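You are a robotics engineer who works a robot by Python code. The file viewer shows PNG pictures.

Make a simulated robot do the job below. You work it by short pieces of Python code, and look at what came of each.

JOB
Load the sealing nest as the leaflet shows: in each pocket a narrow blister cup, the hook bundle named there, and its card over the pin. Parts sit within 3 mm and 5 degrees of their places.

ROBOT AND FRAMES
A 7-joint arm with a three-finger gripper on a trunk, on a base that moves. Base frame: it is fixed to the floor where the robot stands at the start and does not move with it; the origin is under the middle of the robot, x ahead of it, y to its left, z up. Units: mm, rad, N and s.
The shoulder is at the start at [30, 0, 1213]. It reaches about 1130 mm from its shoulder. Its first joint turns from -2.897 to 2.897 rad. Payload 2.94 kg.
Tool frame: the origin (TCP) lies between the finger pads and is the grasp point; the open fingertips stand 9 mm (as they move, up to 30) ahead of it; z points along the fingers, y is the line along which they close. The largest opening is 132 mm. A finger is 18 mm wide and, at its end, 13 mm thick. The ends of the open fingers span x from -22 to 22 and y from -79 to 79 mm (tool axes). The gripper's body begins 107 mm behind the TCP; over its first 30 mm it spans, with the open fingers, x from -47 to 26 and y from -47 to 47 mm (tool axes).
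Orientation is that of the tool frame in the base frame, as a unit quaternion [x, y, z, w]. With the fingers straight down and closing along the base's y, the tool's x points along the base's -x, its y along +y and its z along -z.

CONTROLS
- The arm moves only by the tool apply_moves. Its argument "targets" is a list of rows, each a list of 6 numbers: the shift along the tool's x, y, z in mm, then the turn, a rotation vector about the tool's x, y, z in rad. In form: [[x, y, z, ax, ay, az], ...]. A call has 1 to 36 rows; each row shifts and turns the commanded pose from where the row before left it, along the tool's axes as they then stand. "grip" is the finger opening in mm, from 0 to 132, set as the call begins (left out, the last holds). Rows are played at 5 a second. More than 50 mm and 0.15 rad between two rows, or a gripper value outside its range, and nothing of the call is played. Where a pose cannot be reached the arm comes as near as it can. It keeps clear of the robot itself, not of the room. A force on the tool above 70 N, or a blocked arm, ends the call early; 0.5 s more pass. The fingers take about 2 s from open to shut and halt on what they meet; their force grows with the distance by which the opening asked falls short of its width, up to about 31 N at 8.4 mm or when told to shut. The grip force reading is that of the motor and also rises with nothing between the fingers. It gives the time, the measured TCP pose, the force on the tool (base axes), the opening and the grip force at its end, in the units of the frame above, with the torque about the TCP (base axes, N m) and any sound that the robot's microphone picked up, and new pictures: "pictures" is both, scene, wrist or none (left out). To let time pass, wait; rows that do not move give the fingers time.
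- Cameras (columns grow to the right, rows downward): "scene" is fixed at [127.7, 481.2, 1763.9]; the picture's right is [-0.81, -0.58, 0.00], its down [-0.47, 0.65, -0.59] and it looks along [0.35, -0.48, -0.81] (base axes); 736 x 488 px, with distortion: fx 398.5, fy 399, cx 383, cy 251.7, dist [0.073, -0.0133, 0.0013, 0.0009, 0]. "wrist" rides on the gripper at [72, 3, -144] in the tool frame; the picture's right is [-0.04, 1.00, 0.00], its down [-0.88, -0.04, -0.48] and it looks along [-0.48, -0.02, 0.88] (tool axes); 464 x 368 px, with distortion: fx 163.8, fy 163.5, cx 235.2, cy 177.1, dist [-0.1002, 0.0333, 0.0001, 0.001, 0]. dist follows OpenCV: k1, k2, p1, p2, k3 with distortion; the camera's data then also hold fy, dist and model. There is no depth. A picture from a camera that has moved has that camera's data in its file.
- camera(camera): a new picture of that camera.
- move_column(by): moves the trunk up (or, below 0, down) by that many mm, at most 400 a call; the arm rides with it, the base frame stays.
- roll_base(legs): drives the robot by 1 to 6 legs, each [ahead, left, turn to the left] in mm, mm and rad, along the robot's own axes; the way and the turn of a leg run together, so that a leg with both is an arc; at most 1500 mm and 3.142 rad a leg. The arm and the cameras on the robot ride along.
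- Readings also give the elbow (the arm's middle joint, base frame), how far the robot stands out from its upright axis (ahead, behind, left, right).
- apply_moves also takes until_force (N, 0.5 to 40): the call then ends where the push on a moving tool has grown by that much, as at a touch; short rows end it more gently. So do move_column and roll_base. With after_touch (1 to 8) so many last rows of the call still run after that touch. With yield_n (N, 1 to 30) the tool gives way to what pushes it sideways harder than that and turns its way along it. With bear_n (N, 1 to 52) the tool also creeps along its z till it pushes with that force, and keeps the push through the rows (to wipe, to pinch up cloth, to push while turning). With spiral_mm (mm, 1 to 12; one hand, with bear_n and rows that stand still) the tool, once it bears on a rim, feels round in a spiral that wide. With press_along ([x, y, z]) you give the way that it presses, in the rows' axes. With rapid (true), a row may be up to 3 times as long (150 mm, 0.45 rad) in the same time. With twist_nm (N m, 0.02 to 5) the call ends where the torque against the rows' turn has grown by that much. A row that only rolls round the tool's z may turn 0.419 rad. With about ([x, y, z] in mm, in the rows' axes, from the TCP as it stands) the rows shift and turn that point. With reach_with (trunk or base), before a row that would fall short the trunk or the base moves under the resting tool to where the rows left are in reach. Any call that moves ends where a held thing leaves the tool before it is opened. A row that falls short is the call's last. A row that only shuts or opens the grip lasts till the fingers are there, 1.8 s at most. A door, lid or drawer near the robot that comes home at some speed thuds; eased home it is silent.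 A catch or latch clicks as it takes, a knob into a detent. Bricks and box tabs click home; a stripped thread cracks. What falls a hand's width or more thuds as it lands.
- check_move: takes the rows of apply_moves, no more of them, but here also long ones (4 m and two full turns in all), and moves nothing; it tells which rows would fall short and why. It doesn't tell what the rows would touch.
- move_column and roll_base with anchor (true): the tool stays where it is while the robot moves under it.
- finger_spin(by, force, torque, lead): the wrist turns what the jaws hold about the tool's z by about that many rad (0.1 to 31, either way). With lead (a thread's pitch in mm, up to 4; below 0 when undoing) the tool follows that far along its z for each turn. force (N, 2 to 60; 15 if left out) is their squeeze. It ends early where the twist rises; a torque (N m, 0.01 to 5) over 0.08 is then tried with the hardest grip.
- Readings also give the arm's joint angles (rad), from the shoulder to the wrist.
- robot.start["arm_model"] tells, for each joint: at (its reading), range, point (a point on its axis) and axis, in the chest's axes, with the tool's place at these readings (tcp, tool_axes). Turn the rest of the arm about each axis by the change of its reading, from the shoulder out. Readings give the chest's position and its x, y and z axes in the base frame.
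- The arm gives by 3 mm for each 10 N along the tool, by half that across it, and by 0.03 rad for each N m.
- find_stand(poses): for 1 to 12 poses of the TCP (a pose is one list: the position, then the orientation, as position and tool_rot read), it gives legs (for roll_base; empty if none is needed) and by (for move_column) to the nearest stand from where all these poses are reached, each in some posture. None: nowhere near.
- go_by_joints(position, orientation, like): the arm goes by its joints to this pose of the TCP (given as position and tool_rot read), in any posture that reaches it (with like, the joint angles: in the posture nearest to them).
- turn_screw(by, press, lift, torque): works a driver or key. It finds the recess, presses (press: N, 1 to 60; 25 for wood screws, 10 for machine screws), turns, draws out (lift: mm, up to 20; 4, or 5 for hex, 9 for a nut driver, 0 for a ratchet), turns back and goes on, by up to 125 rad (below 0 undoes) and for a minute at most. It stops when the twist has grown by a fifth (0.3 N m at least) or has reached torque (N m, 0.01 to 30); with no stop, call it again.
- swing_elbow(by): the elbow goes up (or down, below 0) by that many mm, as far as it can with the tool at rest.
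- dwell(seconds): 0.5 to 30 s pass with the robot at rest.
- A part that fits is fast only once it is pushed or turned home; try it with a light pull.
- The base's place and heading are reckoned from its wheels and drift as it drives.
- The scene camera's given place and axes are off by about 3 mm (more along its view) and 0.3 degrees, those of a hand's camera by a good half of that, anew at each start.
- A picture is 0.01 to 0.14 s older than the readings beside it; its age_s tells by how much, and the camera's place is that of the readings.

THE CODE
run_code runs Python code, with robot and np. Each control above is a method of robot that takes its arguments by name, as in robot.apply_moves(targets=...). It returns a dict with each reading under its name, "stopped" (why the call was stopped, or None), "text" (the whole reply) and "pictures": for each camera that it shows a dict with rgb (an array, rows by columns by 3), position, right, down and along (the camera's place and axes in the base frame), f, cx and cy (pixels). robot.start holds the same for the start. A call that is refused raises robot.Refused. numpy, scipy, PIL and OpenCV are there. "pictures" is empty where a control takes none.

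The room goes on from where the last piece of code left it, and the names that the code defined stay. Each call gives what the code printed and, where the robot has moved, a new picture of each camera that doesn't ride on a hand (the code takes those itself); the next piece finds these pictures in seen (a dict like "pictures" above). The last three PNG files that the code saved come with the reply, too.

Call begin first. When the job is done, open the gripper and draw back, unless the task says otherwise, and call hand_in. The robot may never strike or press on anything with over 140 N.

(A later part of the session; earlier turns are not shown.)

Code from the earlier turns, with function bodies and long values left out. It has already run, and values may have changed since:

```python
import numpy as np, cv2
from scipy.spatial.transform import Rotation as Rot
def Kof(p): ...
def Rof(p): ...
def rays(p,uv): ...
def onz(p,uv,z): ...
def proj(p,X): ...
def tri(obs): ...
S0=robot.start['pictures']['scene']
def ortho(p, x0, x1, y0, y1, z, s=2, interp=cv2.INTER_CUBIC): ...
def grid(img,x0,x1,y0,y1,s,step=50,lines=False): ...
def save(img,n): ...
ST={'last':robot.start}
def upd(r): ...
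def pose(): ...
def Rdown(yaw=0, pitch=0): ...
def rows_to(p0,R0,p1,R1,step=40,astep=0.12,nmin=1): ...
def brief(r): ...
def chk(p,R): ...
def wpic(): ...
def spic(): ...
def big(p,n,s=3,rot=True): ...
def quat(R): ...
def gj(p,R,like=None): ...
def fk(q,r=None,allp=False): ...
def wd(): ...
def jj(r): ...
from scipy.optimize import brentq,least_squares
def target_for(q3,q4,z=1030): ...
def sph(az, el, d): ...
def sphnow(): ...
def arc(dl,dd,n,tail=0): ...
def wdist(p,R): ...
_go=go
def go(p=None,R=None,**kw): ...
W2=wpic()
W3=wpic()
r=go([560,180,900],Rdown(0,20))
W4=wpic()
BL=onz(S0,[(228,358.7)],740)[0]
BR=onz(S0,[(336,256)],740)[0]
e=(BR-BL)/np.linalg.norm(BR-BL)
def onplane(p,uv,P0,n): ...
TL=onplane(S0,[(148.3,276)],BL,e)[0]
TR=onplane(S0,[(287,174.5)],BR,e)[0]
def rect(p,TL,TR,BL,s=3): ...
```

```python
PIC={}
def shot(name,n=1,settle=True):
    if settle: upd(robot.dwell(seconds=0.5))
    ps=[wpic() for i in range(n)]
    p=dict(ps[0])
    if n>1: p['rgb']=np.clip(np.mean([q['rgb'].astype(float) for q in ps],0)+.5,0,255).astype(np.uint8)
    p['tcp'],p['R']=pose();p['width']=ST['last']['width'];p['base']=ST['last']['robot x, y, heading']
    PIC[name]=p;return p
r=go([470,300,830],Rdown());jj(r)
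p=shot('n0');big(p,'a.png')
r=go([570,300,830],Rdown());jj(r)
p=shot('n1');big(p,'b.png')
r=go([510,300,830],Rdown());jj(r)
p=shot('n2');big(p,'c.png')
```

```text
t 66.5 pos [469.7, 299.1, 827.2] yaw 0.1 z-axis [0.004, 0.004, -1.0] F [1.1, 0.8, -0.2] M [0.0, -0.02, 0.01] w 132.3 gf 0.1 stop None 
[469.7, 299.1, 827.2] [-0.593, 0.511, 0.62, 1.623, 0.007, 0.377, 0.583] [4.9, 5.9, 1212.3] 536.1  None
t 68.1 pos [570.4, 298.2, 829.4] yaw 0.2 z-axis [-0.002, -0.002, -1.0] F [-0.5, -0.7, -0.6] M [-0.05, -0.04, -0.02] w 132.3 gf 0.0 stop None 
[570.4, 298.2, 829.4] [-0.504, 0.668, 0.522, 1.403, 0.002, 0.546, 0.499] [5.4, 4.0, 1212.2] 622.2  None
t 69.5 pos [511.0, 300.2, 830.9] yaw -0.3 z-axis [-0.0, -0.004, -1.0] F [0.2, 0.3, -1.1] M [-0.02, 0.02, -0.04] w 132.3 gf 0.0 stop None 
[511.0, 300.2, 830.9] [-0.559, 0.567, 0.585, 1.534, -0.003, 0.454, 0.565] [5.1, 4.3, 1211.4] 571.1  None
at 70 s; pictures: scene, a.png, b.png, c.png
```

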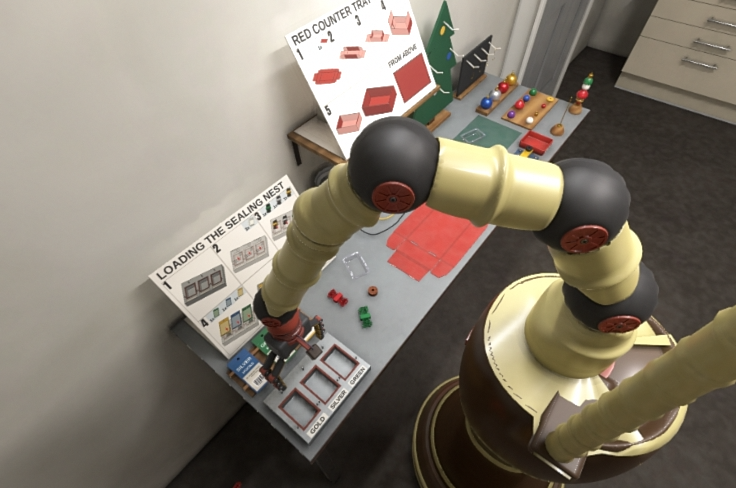

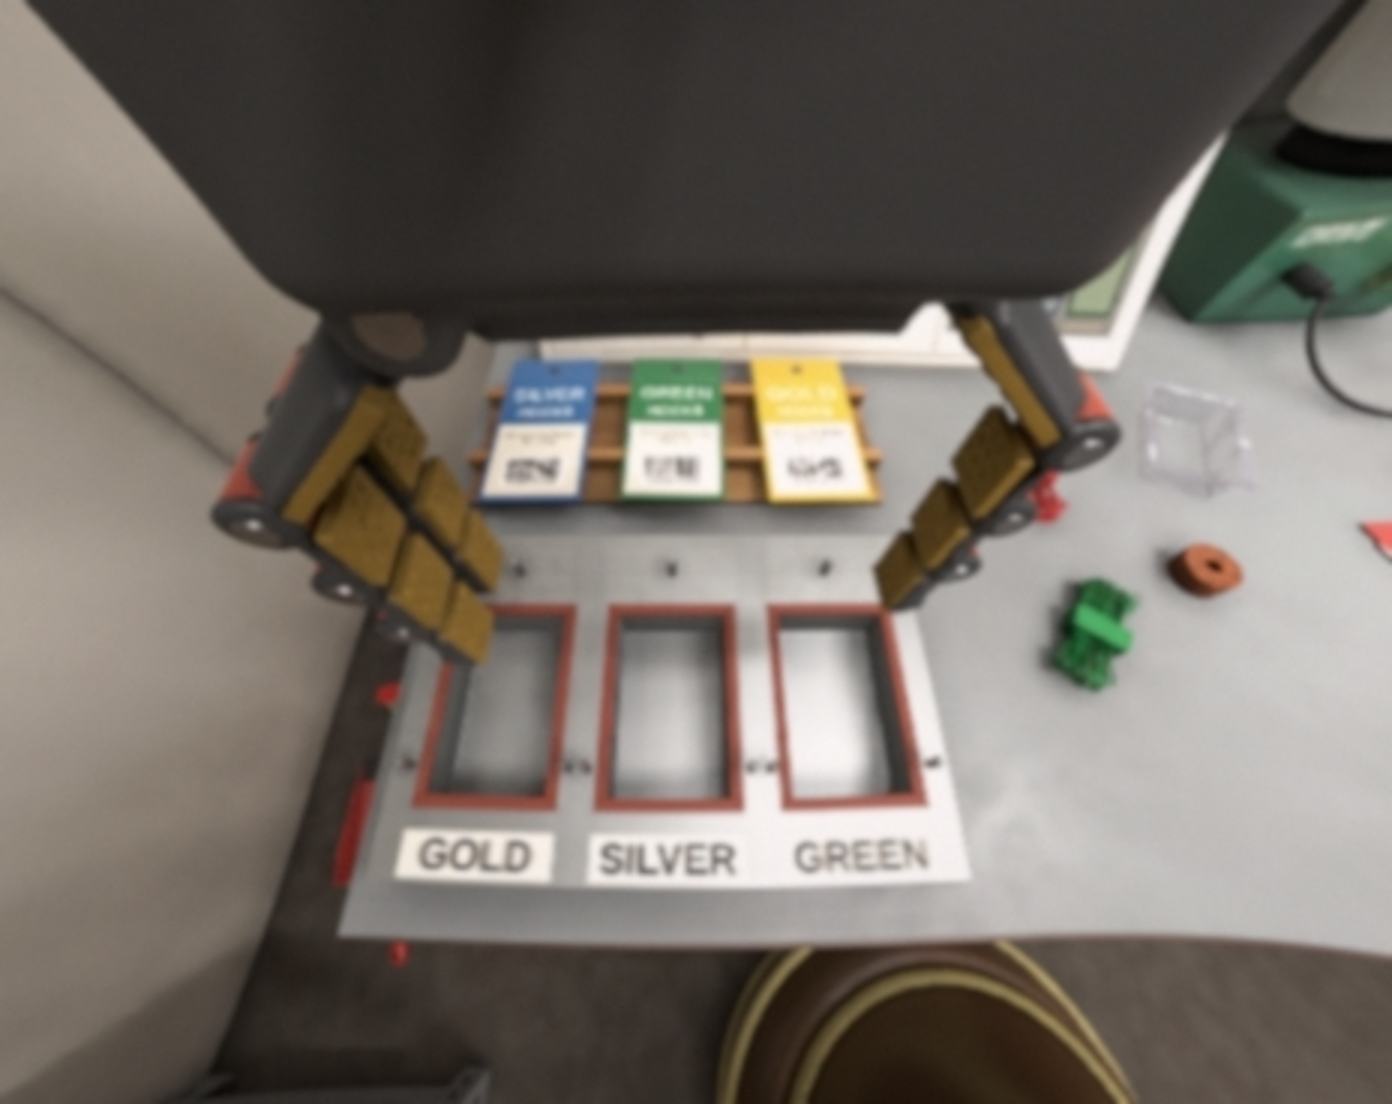

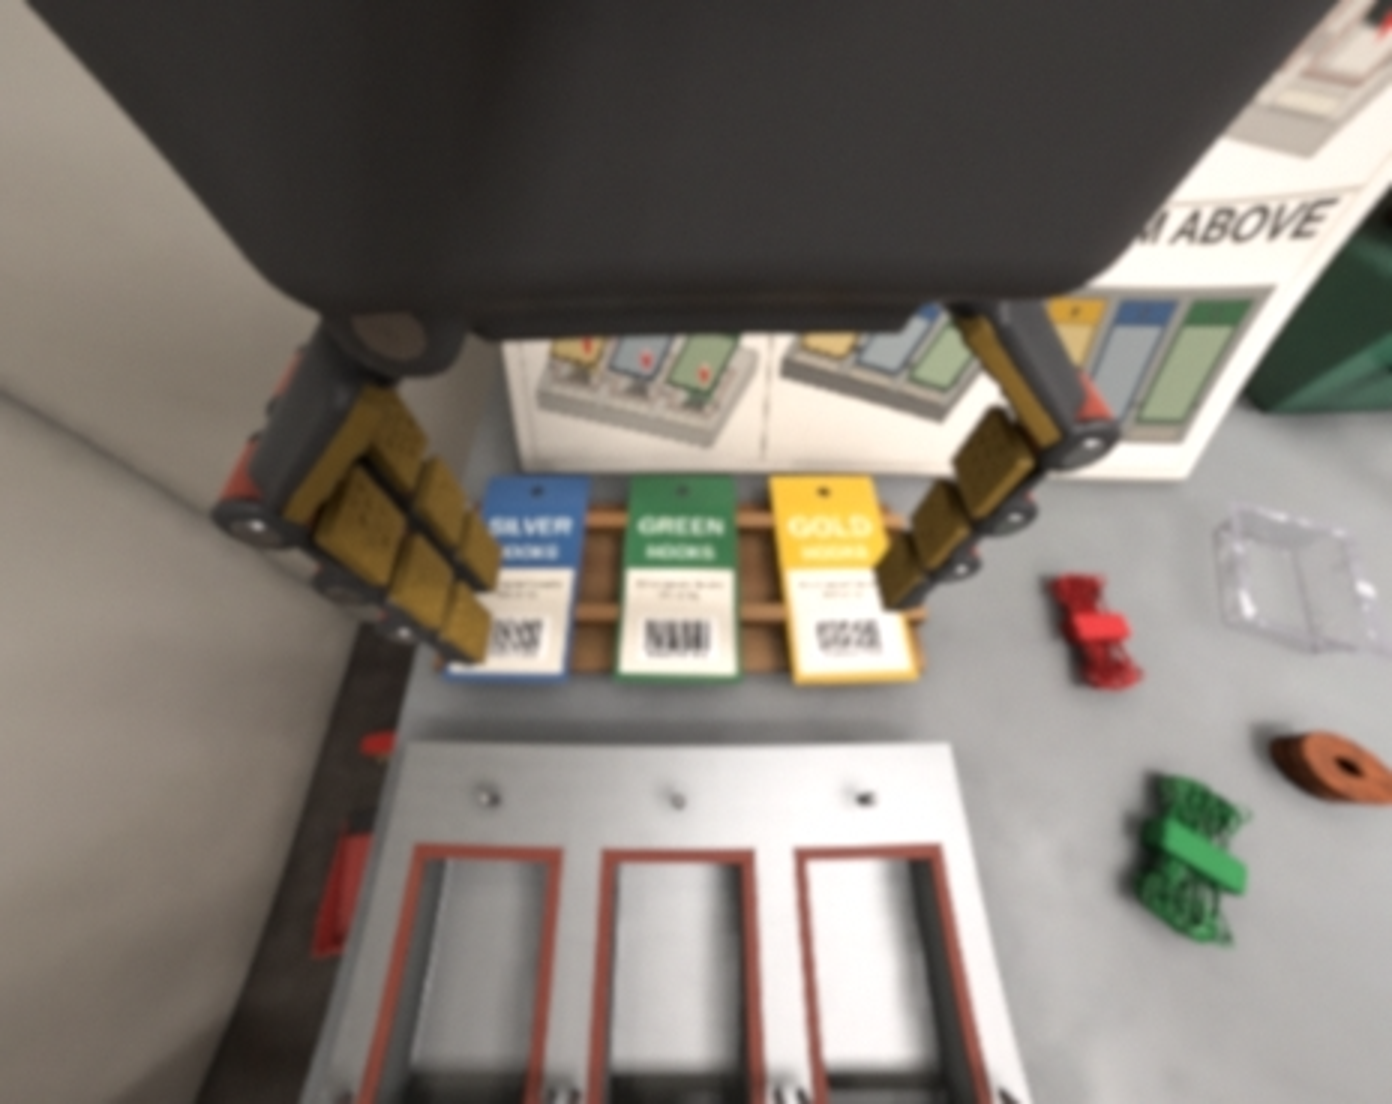

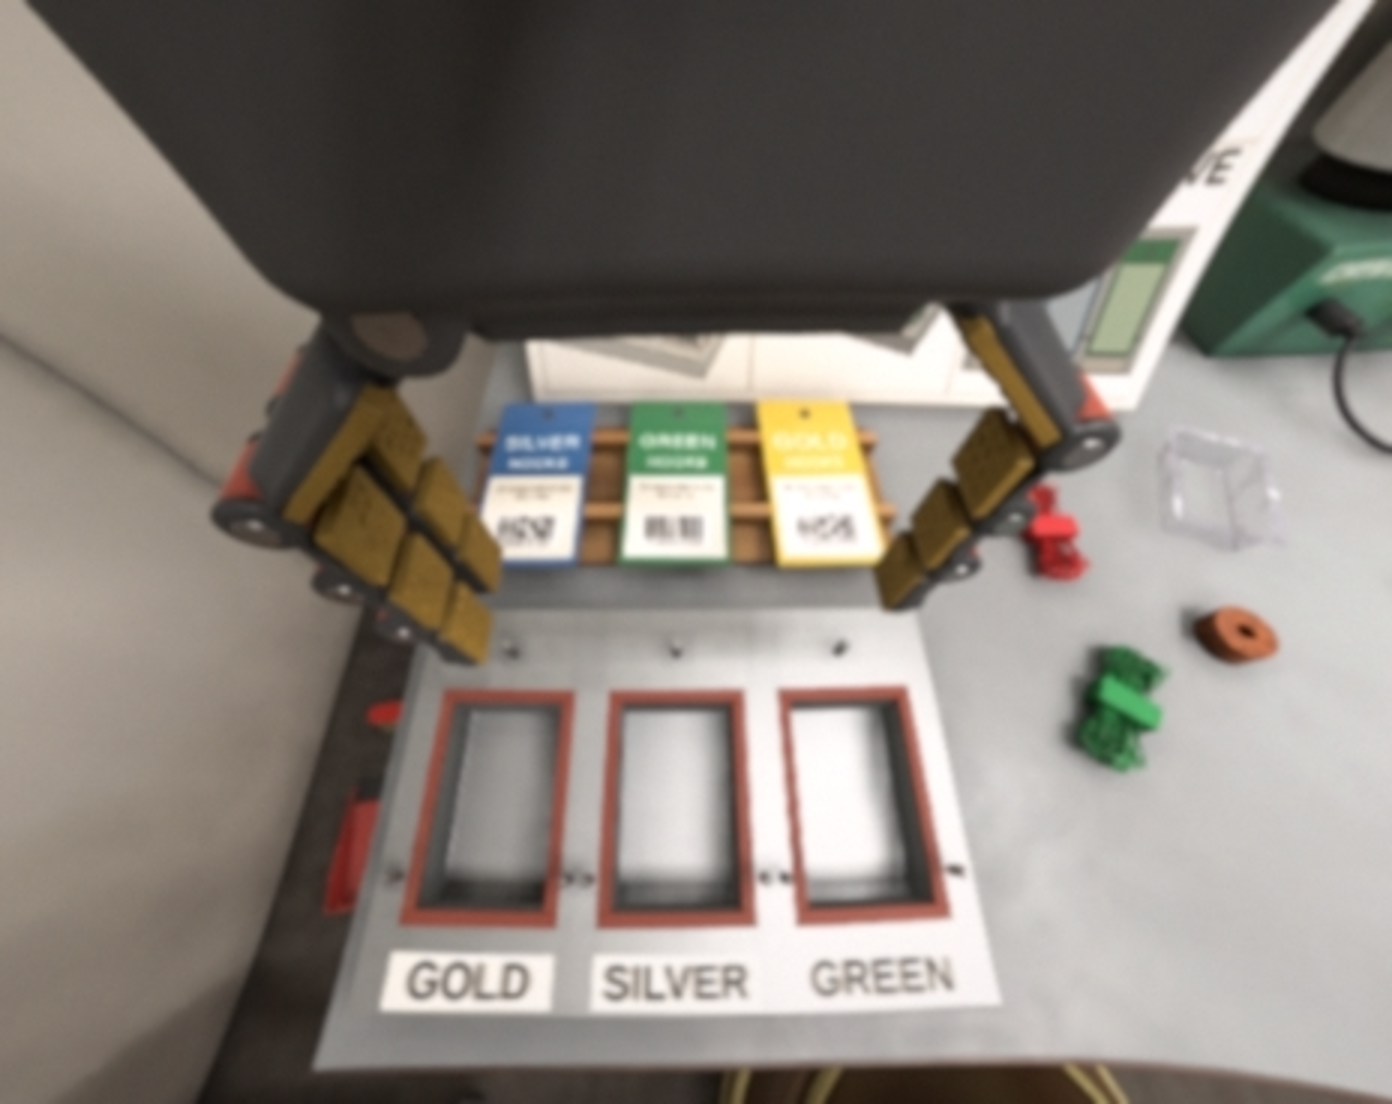

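```python
r=go([460,300,835],Rdown(45));p=shot('n3')
r=go([460,300,825],Rdown(90));jj(r);p=shot('n4');big(p,'a.png')
r=go([460,250,825],Rdown(90));p=shot('n5')
r=go([450,300,830],Rdown(135));jj(r);p=shot('n6')
r=go([450,300,825],Rdown(178));jj(r);p=shot('n7');big(p,'b.png')
r=go([460,300,835],Rdown(90),quiet=True)
r=go([460,300,835],Rdown(0),quiet=True);p=shot('n8')
r=go([460,300,835],Rdown(-45));p=shot('n9')
r=go([460,300,825],Rdown(-90));jj(r);p=shot('n10');big(p,'c.png')
r=go([470,300,840],Rdown(0));p=shot('n11')
```

```text
t 71.8 pos [456.5, 298.8, 835.7] yaw 45.0 z-axis [0.004, 0.006, -1.0] F [0.0, -0.5, -0.3] M [-0.01, -0.01, -0.02] w 132.3 gf 0.1 stop None 
t 74.7 pos [460.1, 299.6, 825.3] yaw 90.2 z-axis [-0.003, -0.0, -1.0] F [-0.3, 0.0, 0.0] M [-0.02, 0.02, 0.03] w 132.3 gf 0.0 stop None 
[460.1, 299.6, 825.3] [-0.606, 0.513, 0.642, 1.618, 0.009, 0.368, -0.976] [4.8, 4.4, 1219.9] 533.0  None
t 76.1 pos [459.2, 249.0, 825.6] yaw 89.7 z-axis [0.004, 0.004, -1.0] F [0.7, 0.6, 0.0] M [-0.02, -0.02, 0.01] w 132.3 gf 0.0 stop None 
t 78.4 pos [450.6, 301.0, 829.2] yaw 135.2 z-axis [0.004, -0.006, -1.0] F [-0.1, -0.5, 0.6] M [0.01, 0.01, 0.02] w 132.3 gf 0.0 stop None 
[450.6, 301.0, 829.2] [-0.621, 0.49, 0.651, 1.637, -0.014, 0.36, -1.726] [5.0, 4.2, 1218.2] 525.0  None
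t 80.7 pos [450.3, 299.7, 824.4] yaw 178.2 z-axis [0.002, 0.004, -1.0] F [0.4, -0.5, 0.9] M [-0.02, -0.03, 0.0] w 132.3 gf 0.2 stop None 
[450.3, 299.7, 824.4] [-0.62, 0.494, 0.66, 1.634, 0.002, 0.347, -2.494] [5.0, 3.8, 1218.2] 524.0  None
t 89.9 pos [461.8, 298.5, 833.6] yaw -45.1 z-axis [0.002, 0.004, -1.0] F [0.2, 0.4, -0.6] M [0.01, -0.01, 0.0] w 132.3 gf 0.0 stop None 
t 92.3 pos [460.5, 300.9, 826.8] yaw -90.0 z-axis [-0.001, 0.001, -1.0] F [0.5, -0.2, 0.7] M [0.0, -0.01, 0.0] w 132.3 gf 0.1 stop None 
[460.5, 300.9, 826.8] [-0.607, 0.494, 0.667, 1.604, 0.003, 0.37, 2.175] [5.1, 3.9, 1218.2] 532.0  None
t 96.0 pos [471.4, 300.4, 841.3] yaw 0.1 z-axis [0.004, 0.0, -1.0] F [-0.3, -0.8, 0.2] M [0.02, 0.05, -0.01] w 132.3 gf 0.1 stop None
at 96 s; pictures: scene, a.png, b.png, c.png
```

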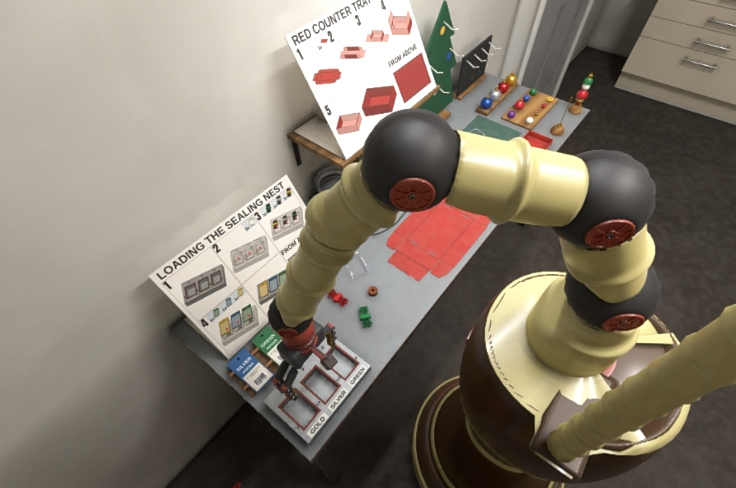

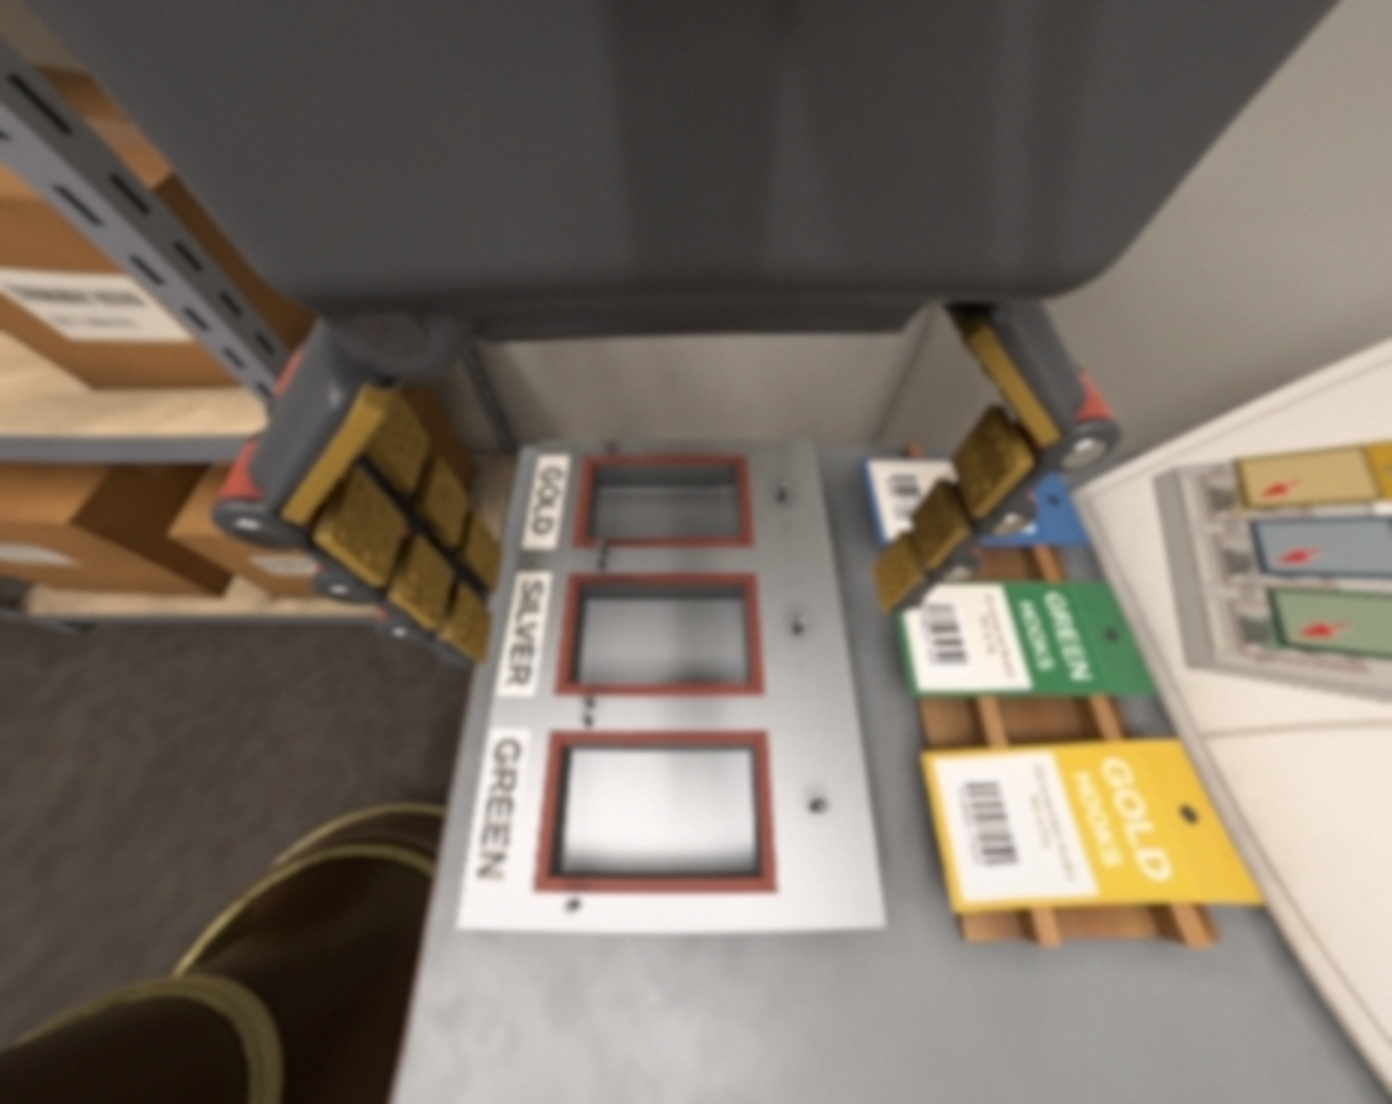

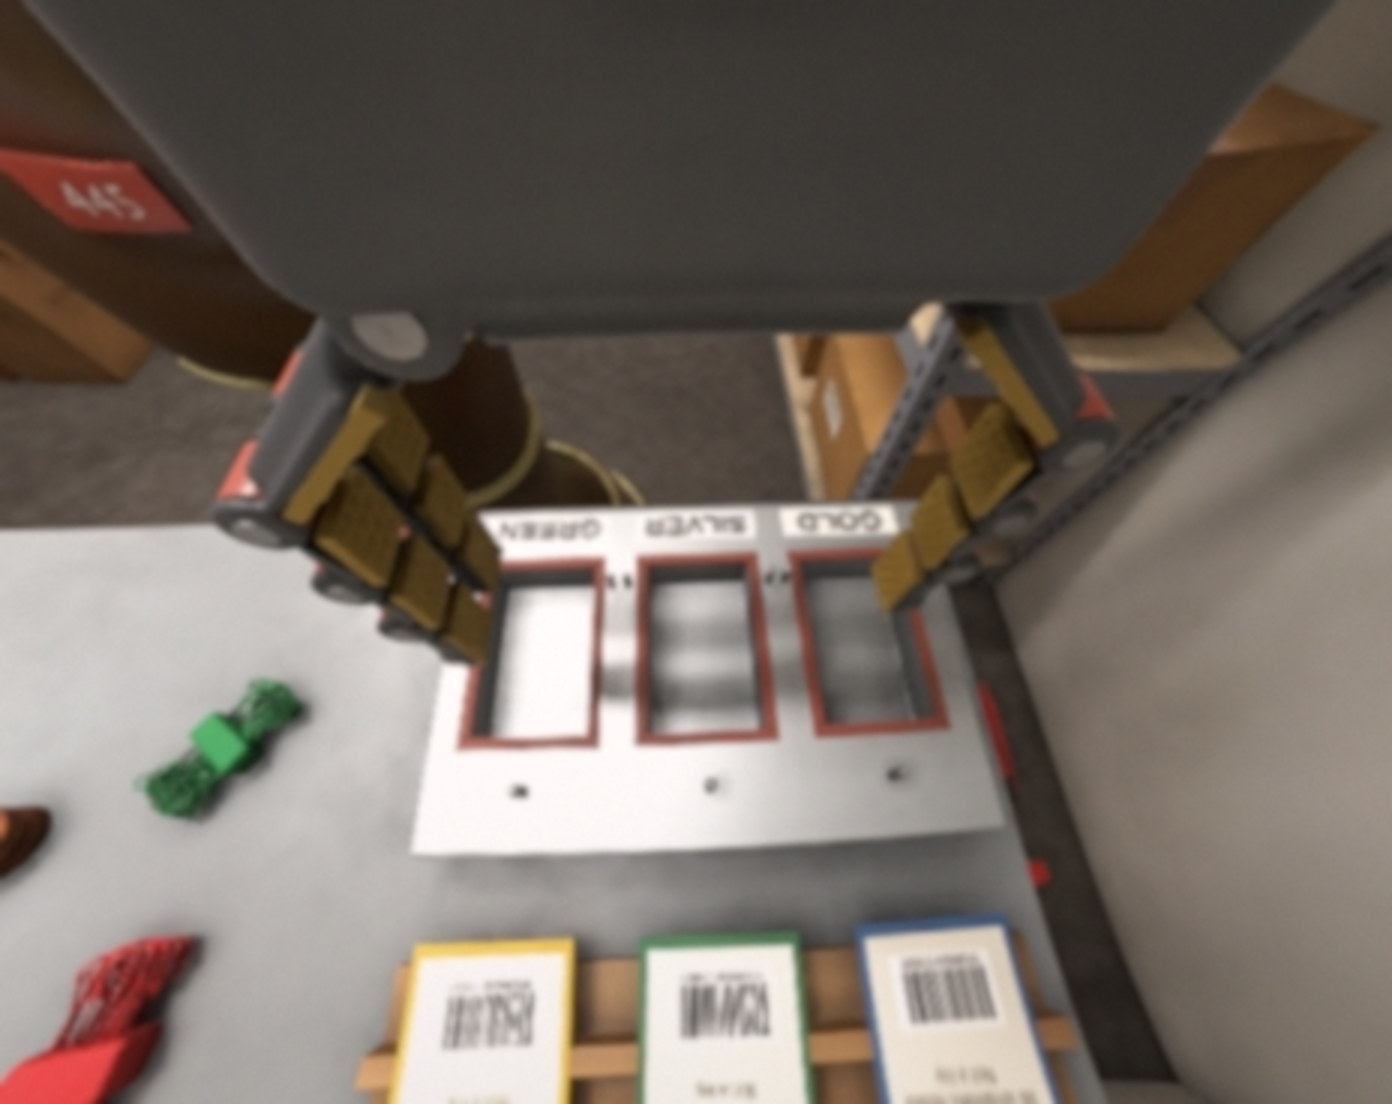

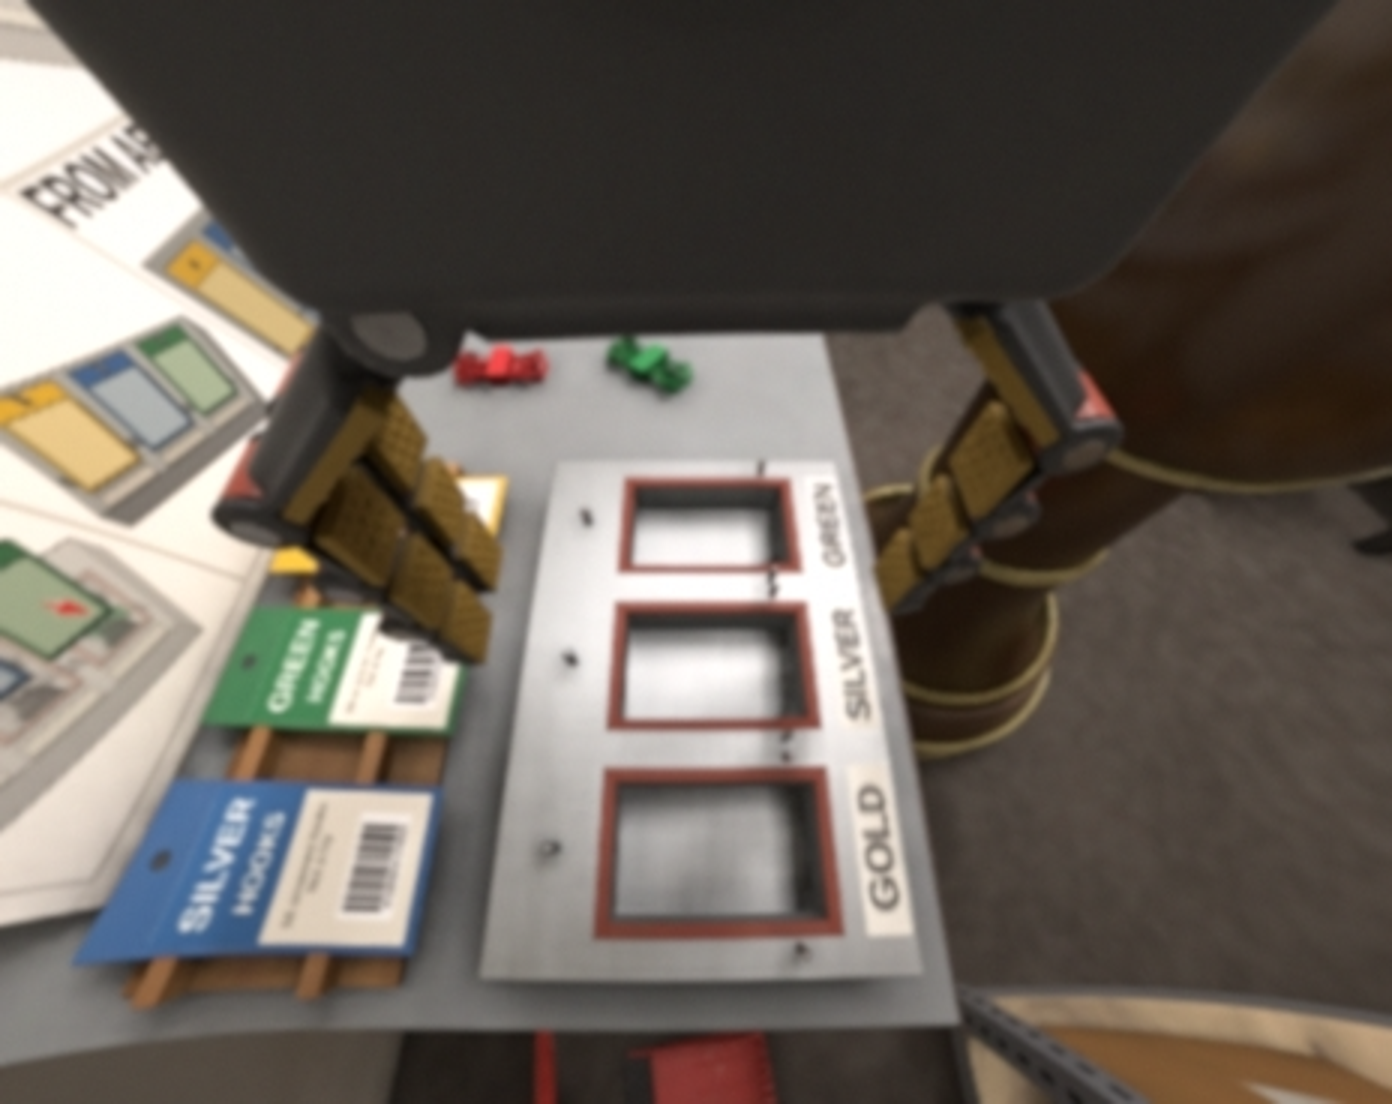

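```python
from scipy.ndimage import map_coordinates,gaussian_filter
def unbig(uv,s=3):  # coords in the rotated, enlarged picture -> raw pixels
    uv=np.array(uv,float).reshape(-1,2);return np.c_[463-((uv[:,0]+.5)/s-.5),367-((uv[:,1]+.5)/s-.5)]
MASK=np.ones((368,464),np.uint8)
for poly in [[(0,0),(1392,0),(1392,20),(1130,290),(1135,450),(1050,540),(990,590),(915,625),(870,625),(860,560),(935,460),(945,345),(480,355),(440,400),(515,540),(510,680),(440,680),(365,650),(300,600),(200,530),(250,290),(0,20)]]:
    cv2.fillPoly(MASK,[np.round(unbig(poly)).astype(np.int32)],0)
def cam(p,he=None,dv=None):
    # corrected camera: he = shift (camera axes, mm) and turn (camera axes, rad)
    he=HE if he is None else he
    R=Rof(p);o=np.array(p['position'],float)
    o=o+R@he[:3];R=R@Rot.from_rotvec(he[3:]).as_matrix()
    if dv is not None:
        Q=Rot.from_rotvec(dv[3:]).as_matrix();o=p['tcp']+Q@(o-p['tcp'])+dv[:3];R=Q@R
    q=dict(p);q['position']=o;q['right'],q['down'],q['along']=R.T;return q
HE=np.zeros(6)
def nestpt(N,u,v,dz=0):
    # N: cx,cy,z,yaw ; u along pocket length (away from robot), v to the left
    c,s=np.cos(N[3]),np.sin(N[3]);u=np.asarray(u,float);v=np.asarray(v,float)
    return np.stack([N[0]+c*u-s*v,N[1]+s*u+c*v,N[2]+dz+0*u+0*v],-1)
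def toN(N,P):
    c,s=np.cos(N[3]),np.sin(N[3]);d=np.array(P)[...,:2]-N[:2]
    return np.stack([c*d[...,0]+s*d[...,1],-s*d[...,0]+c*d[...,1]],-1)
def red(p):
    f=p['rgb'].astype(float);return np.clip(f[...,0]-0.5*(f[...,1]+f[...,2])-10,0,None)
def rimobs(p,N,G,mask=MASK,rng=5.5):
    # G: pitch, half length, half width (centre lines)
    Rm=red(p);out=[]
    t=np.linspace(-rng,rng,45)
    for k in(-1,0,1):
        for side,(ax,sg) in enumerate([(0,1),(0,-1),(1,1),(1,-1)]):
            for a in (np.linspace(-18,18,5) if ax==0 else np.linspace(-32,32,7)):
                if ax==0: P=nestpt(N,sg*G[1]+t,k*G[0]+a+0*t)
                else: P=nestpt(N,a+0*t,k*G[0]+sg*G[2]+t)
                uv=proj(p,P)
                if uv.min()<2 or uv[:,0].max()>p['rgb'].shape[1]-3 or uv[:,1].max()>p['rgb'].shape[0]-3: continue
                if mask is not None and map_coordinates(mask,uv[:,::-1].T,order=0).min()==0: continue
                v=map_coordinates(Rm,uv[:,::-1].T,order=1)
                if v.max()<18: continue
                wv=np.clip(v-0.3*v.max(),0,None);out.append((k,ax,sg,(wv@uv)/wv.sum()))
    return out
print(tri([(PIC['n0'],unbig((596,810))[0]),(PIC['n2'],unbig((598,926))[0]),(PIC['n4'],unbig((570,573))[0]),(PIC['n10'],unbig((820,728))[0])]))
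print(tri([(PIC['n0'],unbig((735,604))[0]),(PIC['n2'],unbig((743,690))[0]),(PIC['n4'],unbig((765,694))[0]),(PIC['n10'],unbig((615,602))[0])]))
```

```text
(array([407.4, 335. , 767.2]), [[1.0, 1.4], [0.4, -0.1], [1.4, -1.0], [0.4, 0.2]])
(array([491.3, 275. , 767.4]), [[1.1, 0.7], [0.1, 0.4], [1.5, -1.1], [0.3, 0.3]])
at 96 s; pictures: none, as the robot has not moved
```

```python
N=np.array([449.5,305,767.3,np.radians(-2.3)]);G=np.array([72,40.5,26.])
names=['n%d'%i for i in range(12)]
def rimres(p,obs,N,G):
    uv=np.array([o[3] for o in obs]);L=toN(N,onz(p,uv,N[2]))
    k=np.array([o[0] for o in obs]);ax=np.array([o[1] for o in obs]);sg=np.array([o[2] for o in obs])
    return np.where(ax==0,L[:,0]-sg*G[1],L[:,1]-k*G[0]-sg*G[2])
DV=np.zeros((len(names),6))
for it in range(3):
    OBS=[rimobs(cam(PIC[n],HE,DV[i]),N,G) for i,n in enumerate(names)]
    def f(x):
        N_,G_,he,dv=x[:4],x[4:7],x[7:13],x[13:].reshape(-1,6)
        r=[rimres(cam(PIC[n],he,dv[i]),OBS[i],N_,G_)/0.4 for i,n in enumerate(names)]
        r.append((dv/np.array([.5,.5,.5,.002,.002,.002])).ravel());r.append(he/np.array([2,2,2,.004,.004,.004]))
        return np.concatenate(r)
    s=least_squares(f,np.r_[N,G,HE,DV.ravel()],x_scale=np.r_[1,1,1,.01,1,1,1,1,1,1,.005,.005,.005,np.tile([1,1,1,.005,.005,.005],len(names))],loss='soft_l1',f_scale=2)
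    N,G,HE,DV=s.x[:4],s.x[4:7],s.x[7:13],s.x[13:].reshape(-1,6)
    np.set_printoptions(precision=2,suppress=True)
    print(N[:3],np.degrees(N[3]),G,HE[:3],np.degrees(HE[3:]),[len(o) for o in OBS],np.std(s.fun[:sum(len(o) for o in OBS)])*0.4)
print(np.c_[DV[:,:3],DV[:,3:]*1000])
def orthoN(p,N,u0,u1,v0,v1,dz=0,s=5):
    V,U=np.meshgrid(np.arange(v1,v0,-1/s),np.arange(u1,u0,-1/s))
    uv=proj(p,nestpt(N,U,V,dz).reshape(-1,3)).reshape(U.shape+(2,)).astype(np.float32)
    img=cv2.remap(p['rgb'],uv[...,0],uv[...,1],cv2.INTER_CUBIC)
    m=cv2.remap(MASK,uv[...,0],uv[...,1],cv2.INTER_NEAREST) if p['rgb'].shape[0]==368 else np.ones(U.shape,np.uint8)
    return img,m
acc=0;wt=0
for i,n in enumerate(names):
    img,m=orthoN(cam(PIC[n],HE,DV[i]),N,-80,95,-125,125,0,6);acc=acc+img*m[...,None].astype(float);wt=wt+m
save(grid((acc/np.maximum(wt,1)[...,None]).astype(np.uint8),-80,95,-125,125,6,10),'a.png')
```

```text
[449.48 306.06 767.16] -2.126064287511521 [71.53 40.92 26.07] [1.14 0.48 0.29] [ 0.08  0.06 -0.17] [64, 51, 72, 64, 72, 72, 67, 61, 65, 68, 72, 67] 0.14088601245180746
[449.48 306.08 767.08] -2.1298612161761747 [71.54 40.94 26.08] [1.15 0.53 0.32] [ 0.1   0.06 -0.17] [64, 51, 72, 64, 71, 72, 67, 61, 65, 68, 72, 67] 0.13733202209835177
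[449.48 306.08 767.08] -2.12985930053224 [71.54 40.94 26.08] [1.15 0.53 0.32] [ 0.1   0.06 -0.17] [64, 51, 72, 64, 71, 72, 67, 61, 65, 68, 72, 67] 0.1373383709277494
[[ 1.46  0.36 -0.69 -0.31 -0.81 -0.38]
 [-0.22 -0.24  0.06 -0.37  0.3  -0.66]
 [ 0.17 -0.16  0.51 -0.62  0.15 -0.29]
 [-0.97 -0.54  0.45 -0.85  1.    1.78]
 [-0.03 -0.59  0.61 -0.43  0.17 -0.22]
 [-0.1   0.45 -0.5  -0.63  0.17  0.28]
 [-1.11  1.13 -0.45 -0.56  0.54  0.76]
 [ 0.68 -0.74  0.11 -1.33 -0.01 -0.95]
 [-0.08 -0.17  0.16 -0.49  0.18  0.5 ]
 [ 0.02  0.3  -0.53  0.14 -0.49  0.55]
 [-0.46  1.02  0.37 -0.39  0.51  0.09]
 [ 0.98 -0.39 -0.17 -0.88 -1.09 -0.7 ]]
at 96 s; pictures: a.png
```

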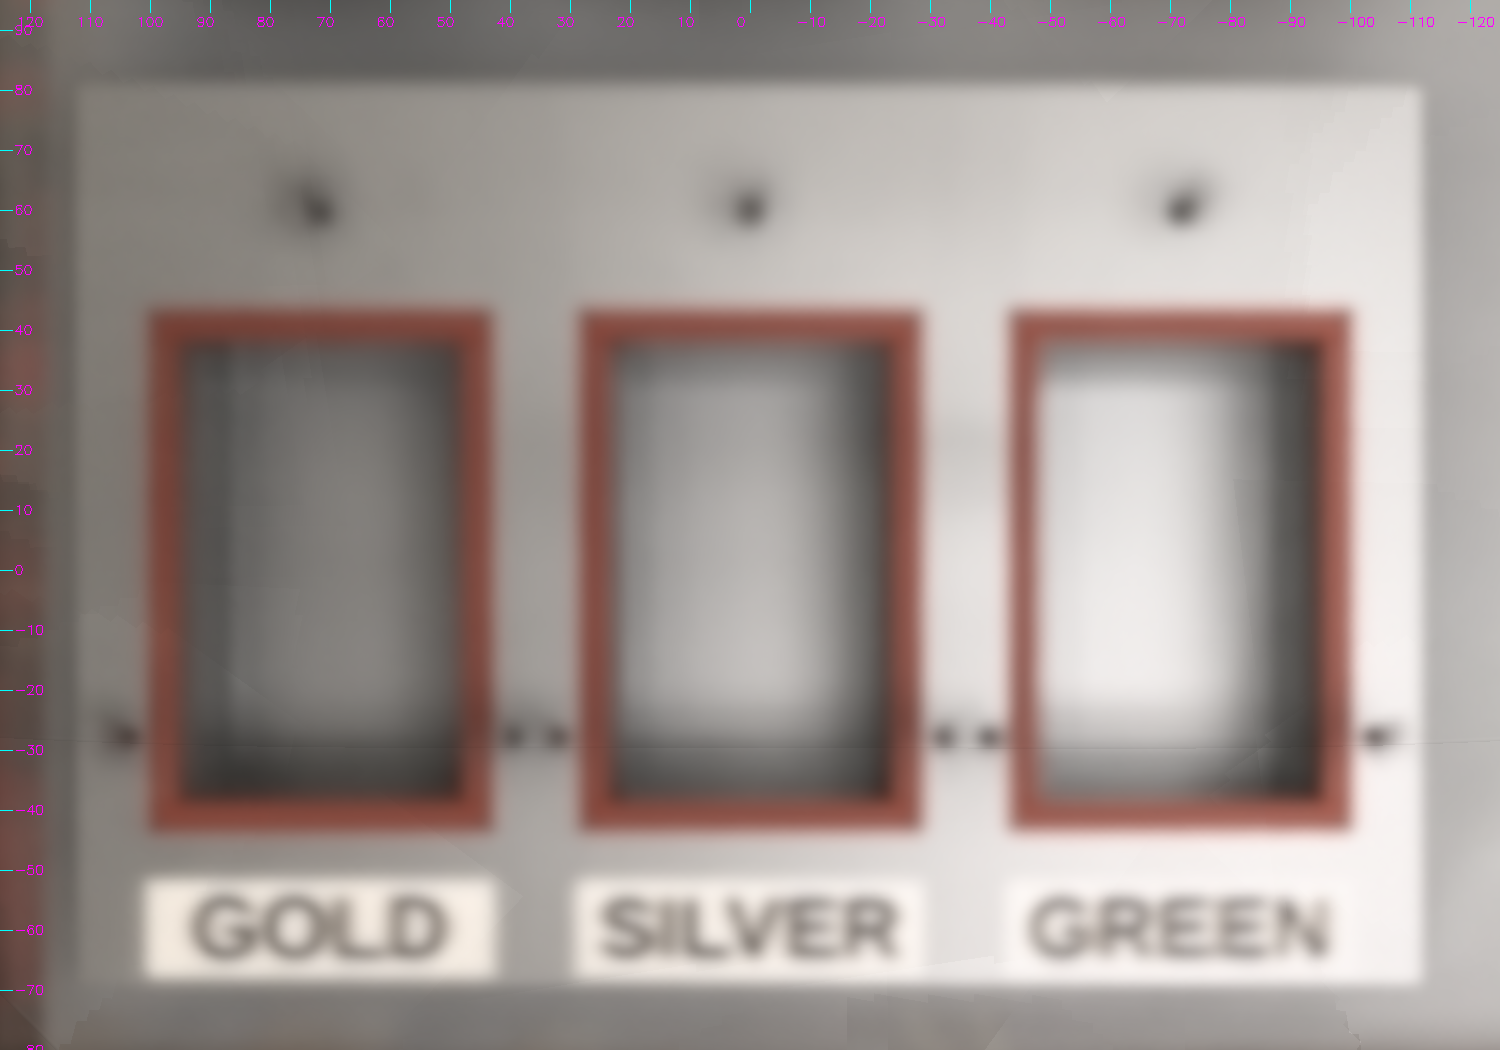

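```python
r=go([560,100,860],Rdown(0))
r=go([595,-35,810],Rdown(-25));p=shot('a0',3);big(p,'a.png')
r=go([640,-55,820],Rdown(-25));p=shot('a1',3)
r=go([600,-35,820],Rdown(-70));p=shot('a2',3)
r=go([590,-60,830],Rdown(-115));jj(r);p=shot('a3',3);big(p,'b.png')
r=go([595,-35,830],Rdown(-25),quiet=True)
r=go([590,-35,825],Rdown(20));p=shot('a4',3)
r=go([590,-25,830],Rdown(65));p=shot('a5',3);big(p,'c.png')
```

```text
t 98.2 pos [560.1, 99.3, 857.7] yaw -0.0 z-axis [0.004, 0.0, -1.0] F [0.1, 1.0, -0.2] M [-0.02, 0.05, -0.02] w 132.3 gf 0.0 stop None 
t 99.6 pos [591.3, -36.0, 810.6] yaw -25.2 z-axis [-0.004, 0.001, -1.0] F [0.7, 0.7, -0.5] M [0.02, -0.02, 0.01] w 132.3 gf 0.1 stop None 
t 101.7 pos [643.2, -52.7, 819.3] yaw -25.2 z-axis [-0.004, -0.001, -1.0] F [0.3, -0.7, -0.2] M [0.0, 0.01, 0.06] w 132.3 gf 0.3 stop None 
t 104.0 pos [598.2, -36.4, 820.3] yaw -70.0 z-axis [0.012, 0.004, -1.0] F [-0.1, 0.7, 0.1] M [-0.03, -0.03, -0.02] w 132.3 gf 0.1 stop None 
t 106.3 pos [591.0, -59.7, 830.9] yaw -114.9 z-axis [-0.006, 0.006, -1.0] F [0.0, -0.4, 0.6] M [0.02, -0.01, -0.01] w 132.3 gf 0.1 stop None 
[591.0, -59.7, 830.9] [0.11, 0.557, 0.63, 1.501, 0.016, 0.454, 1.883] [6.2, -0.1, 1218.3] 571.7  None
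t 112.5 pos [591.9, -35.6, 823.6] yaw 20.3 z-axis [-0.005, 0.003, -1.0] F [-0.3, 0.0, 0.1] M [-0.02, -0.01, -0.04] w 132.3 gf 0.1 stop None 
t 114.9 pos [588.7, -25.2, 828.8] yaw 65.2 z-axis [0.001, 0.003, -1.0] F [-0.6, 0.8, 1.0] M [-0.02, 0.0, -0.04] w 132.3 gf 0.1 stop None
at 115 s; pictures: scene, a.png, b.png, c.png
```

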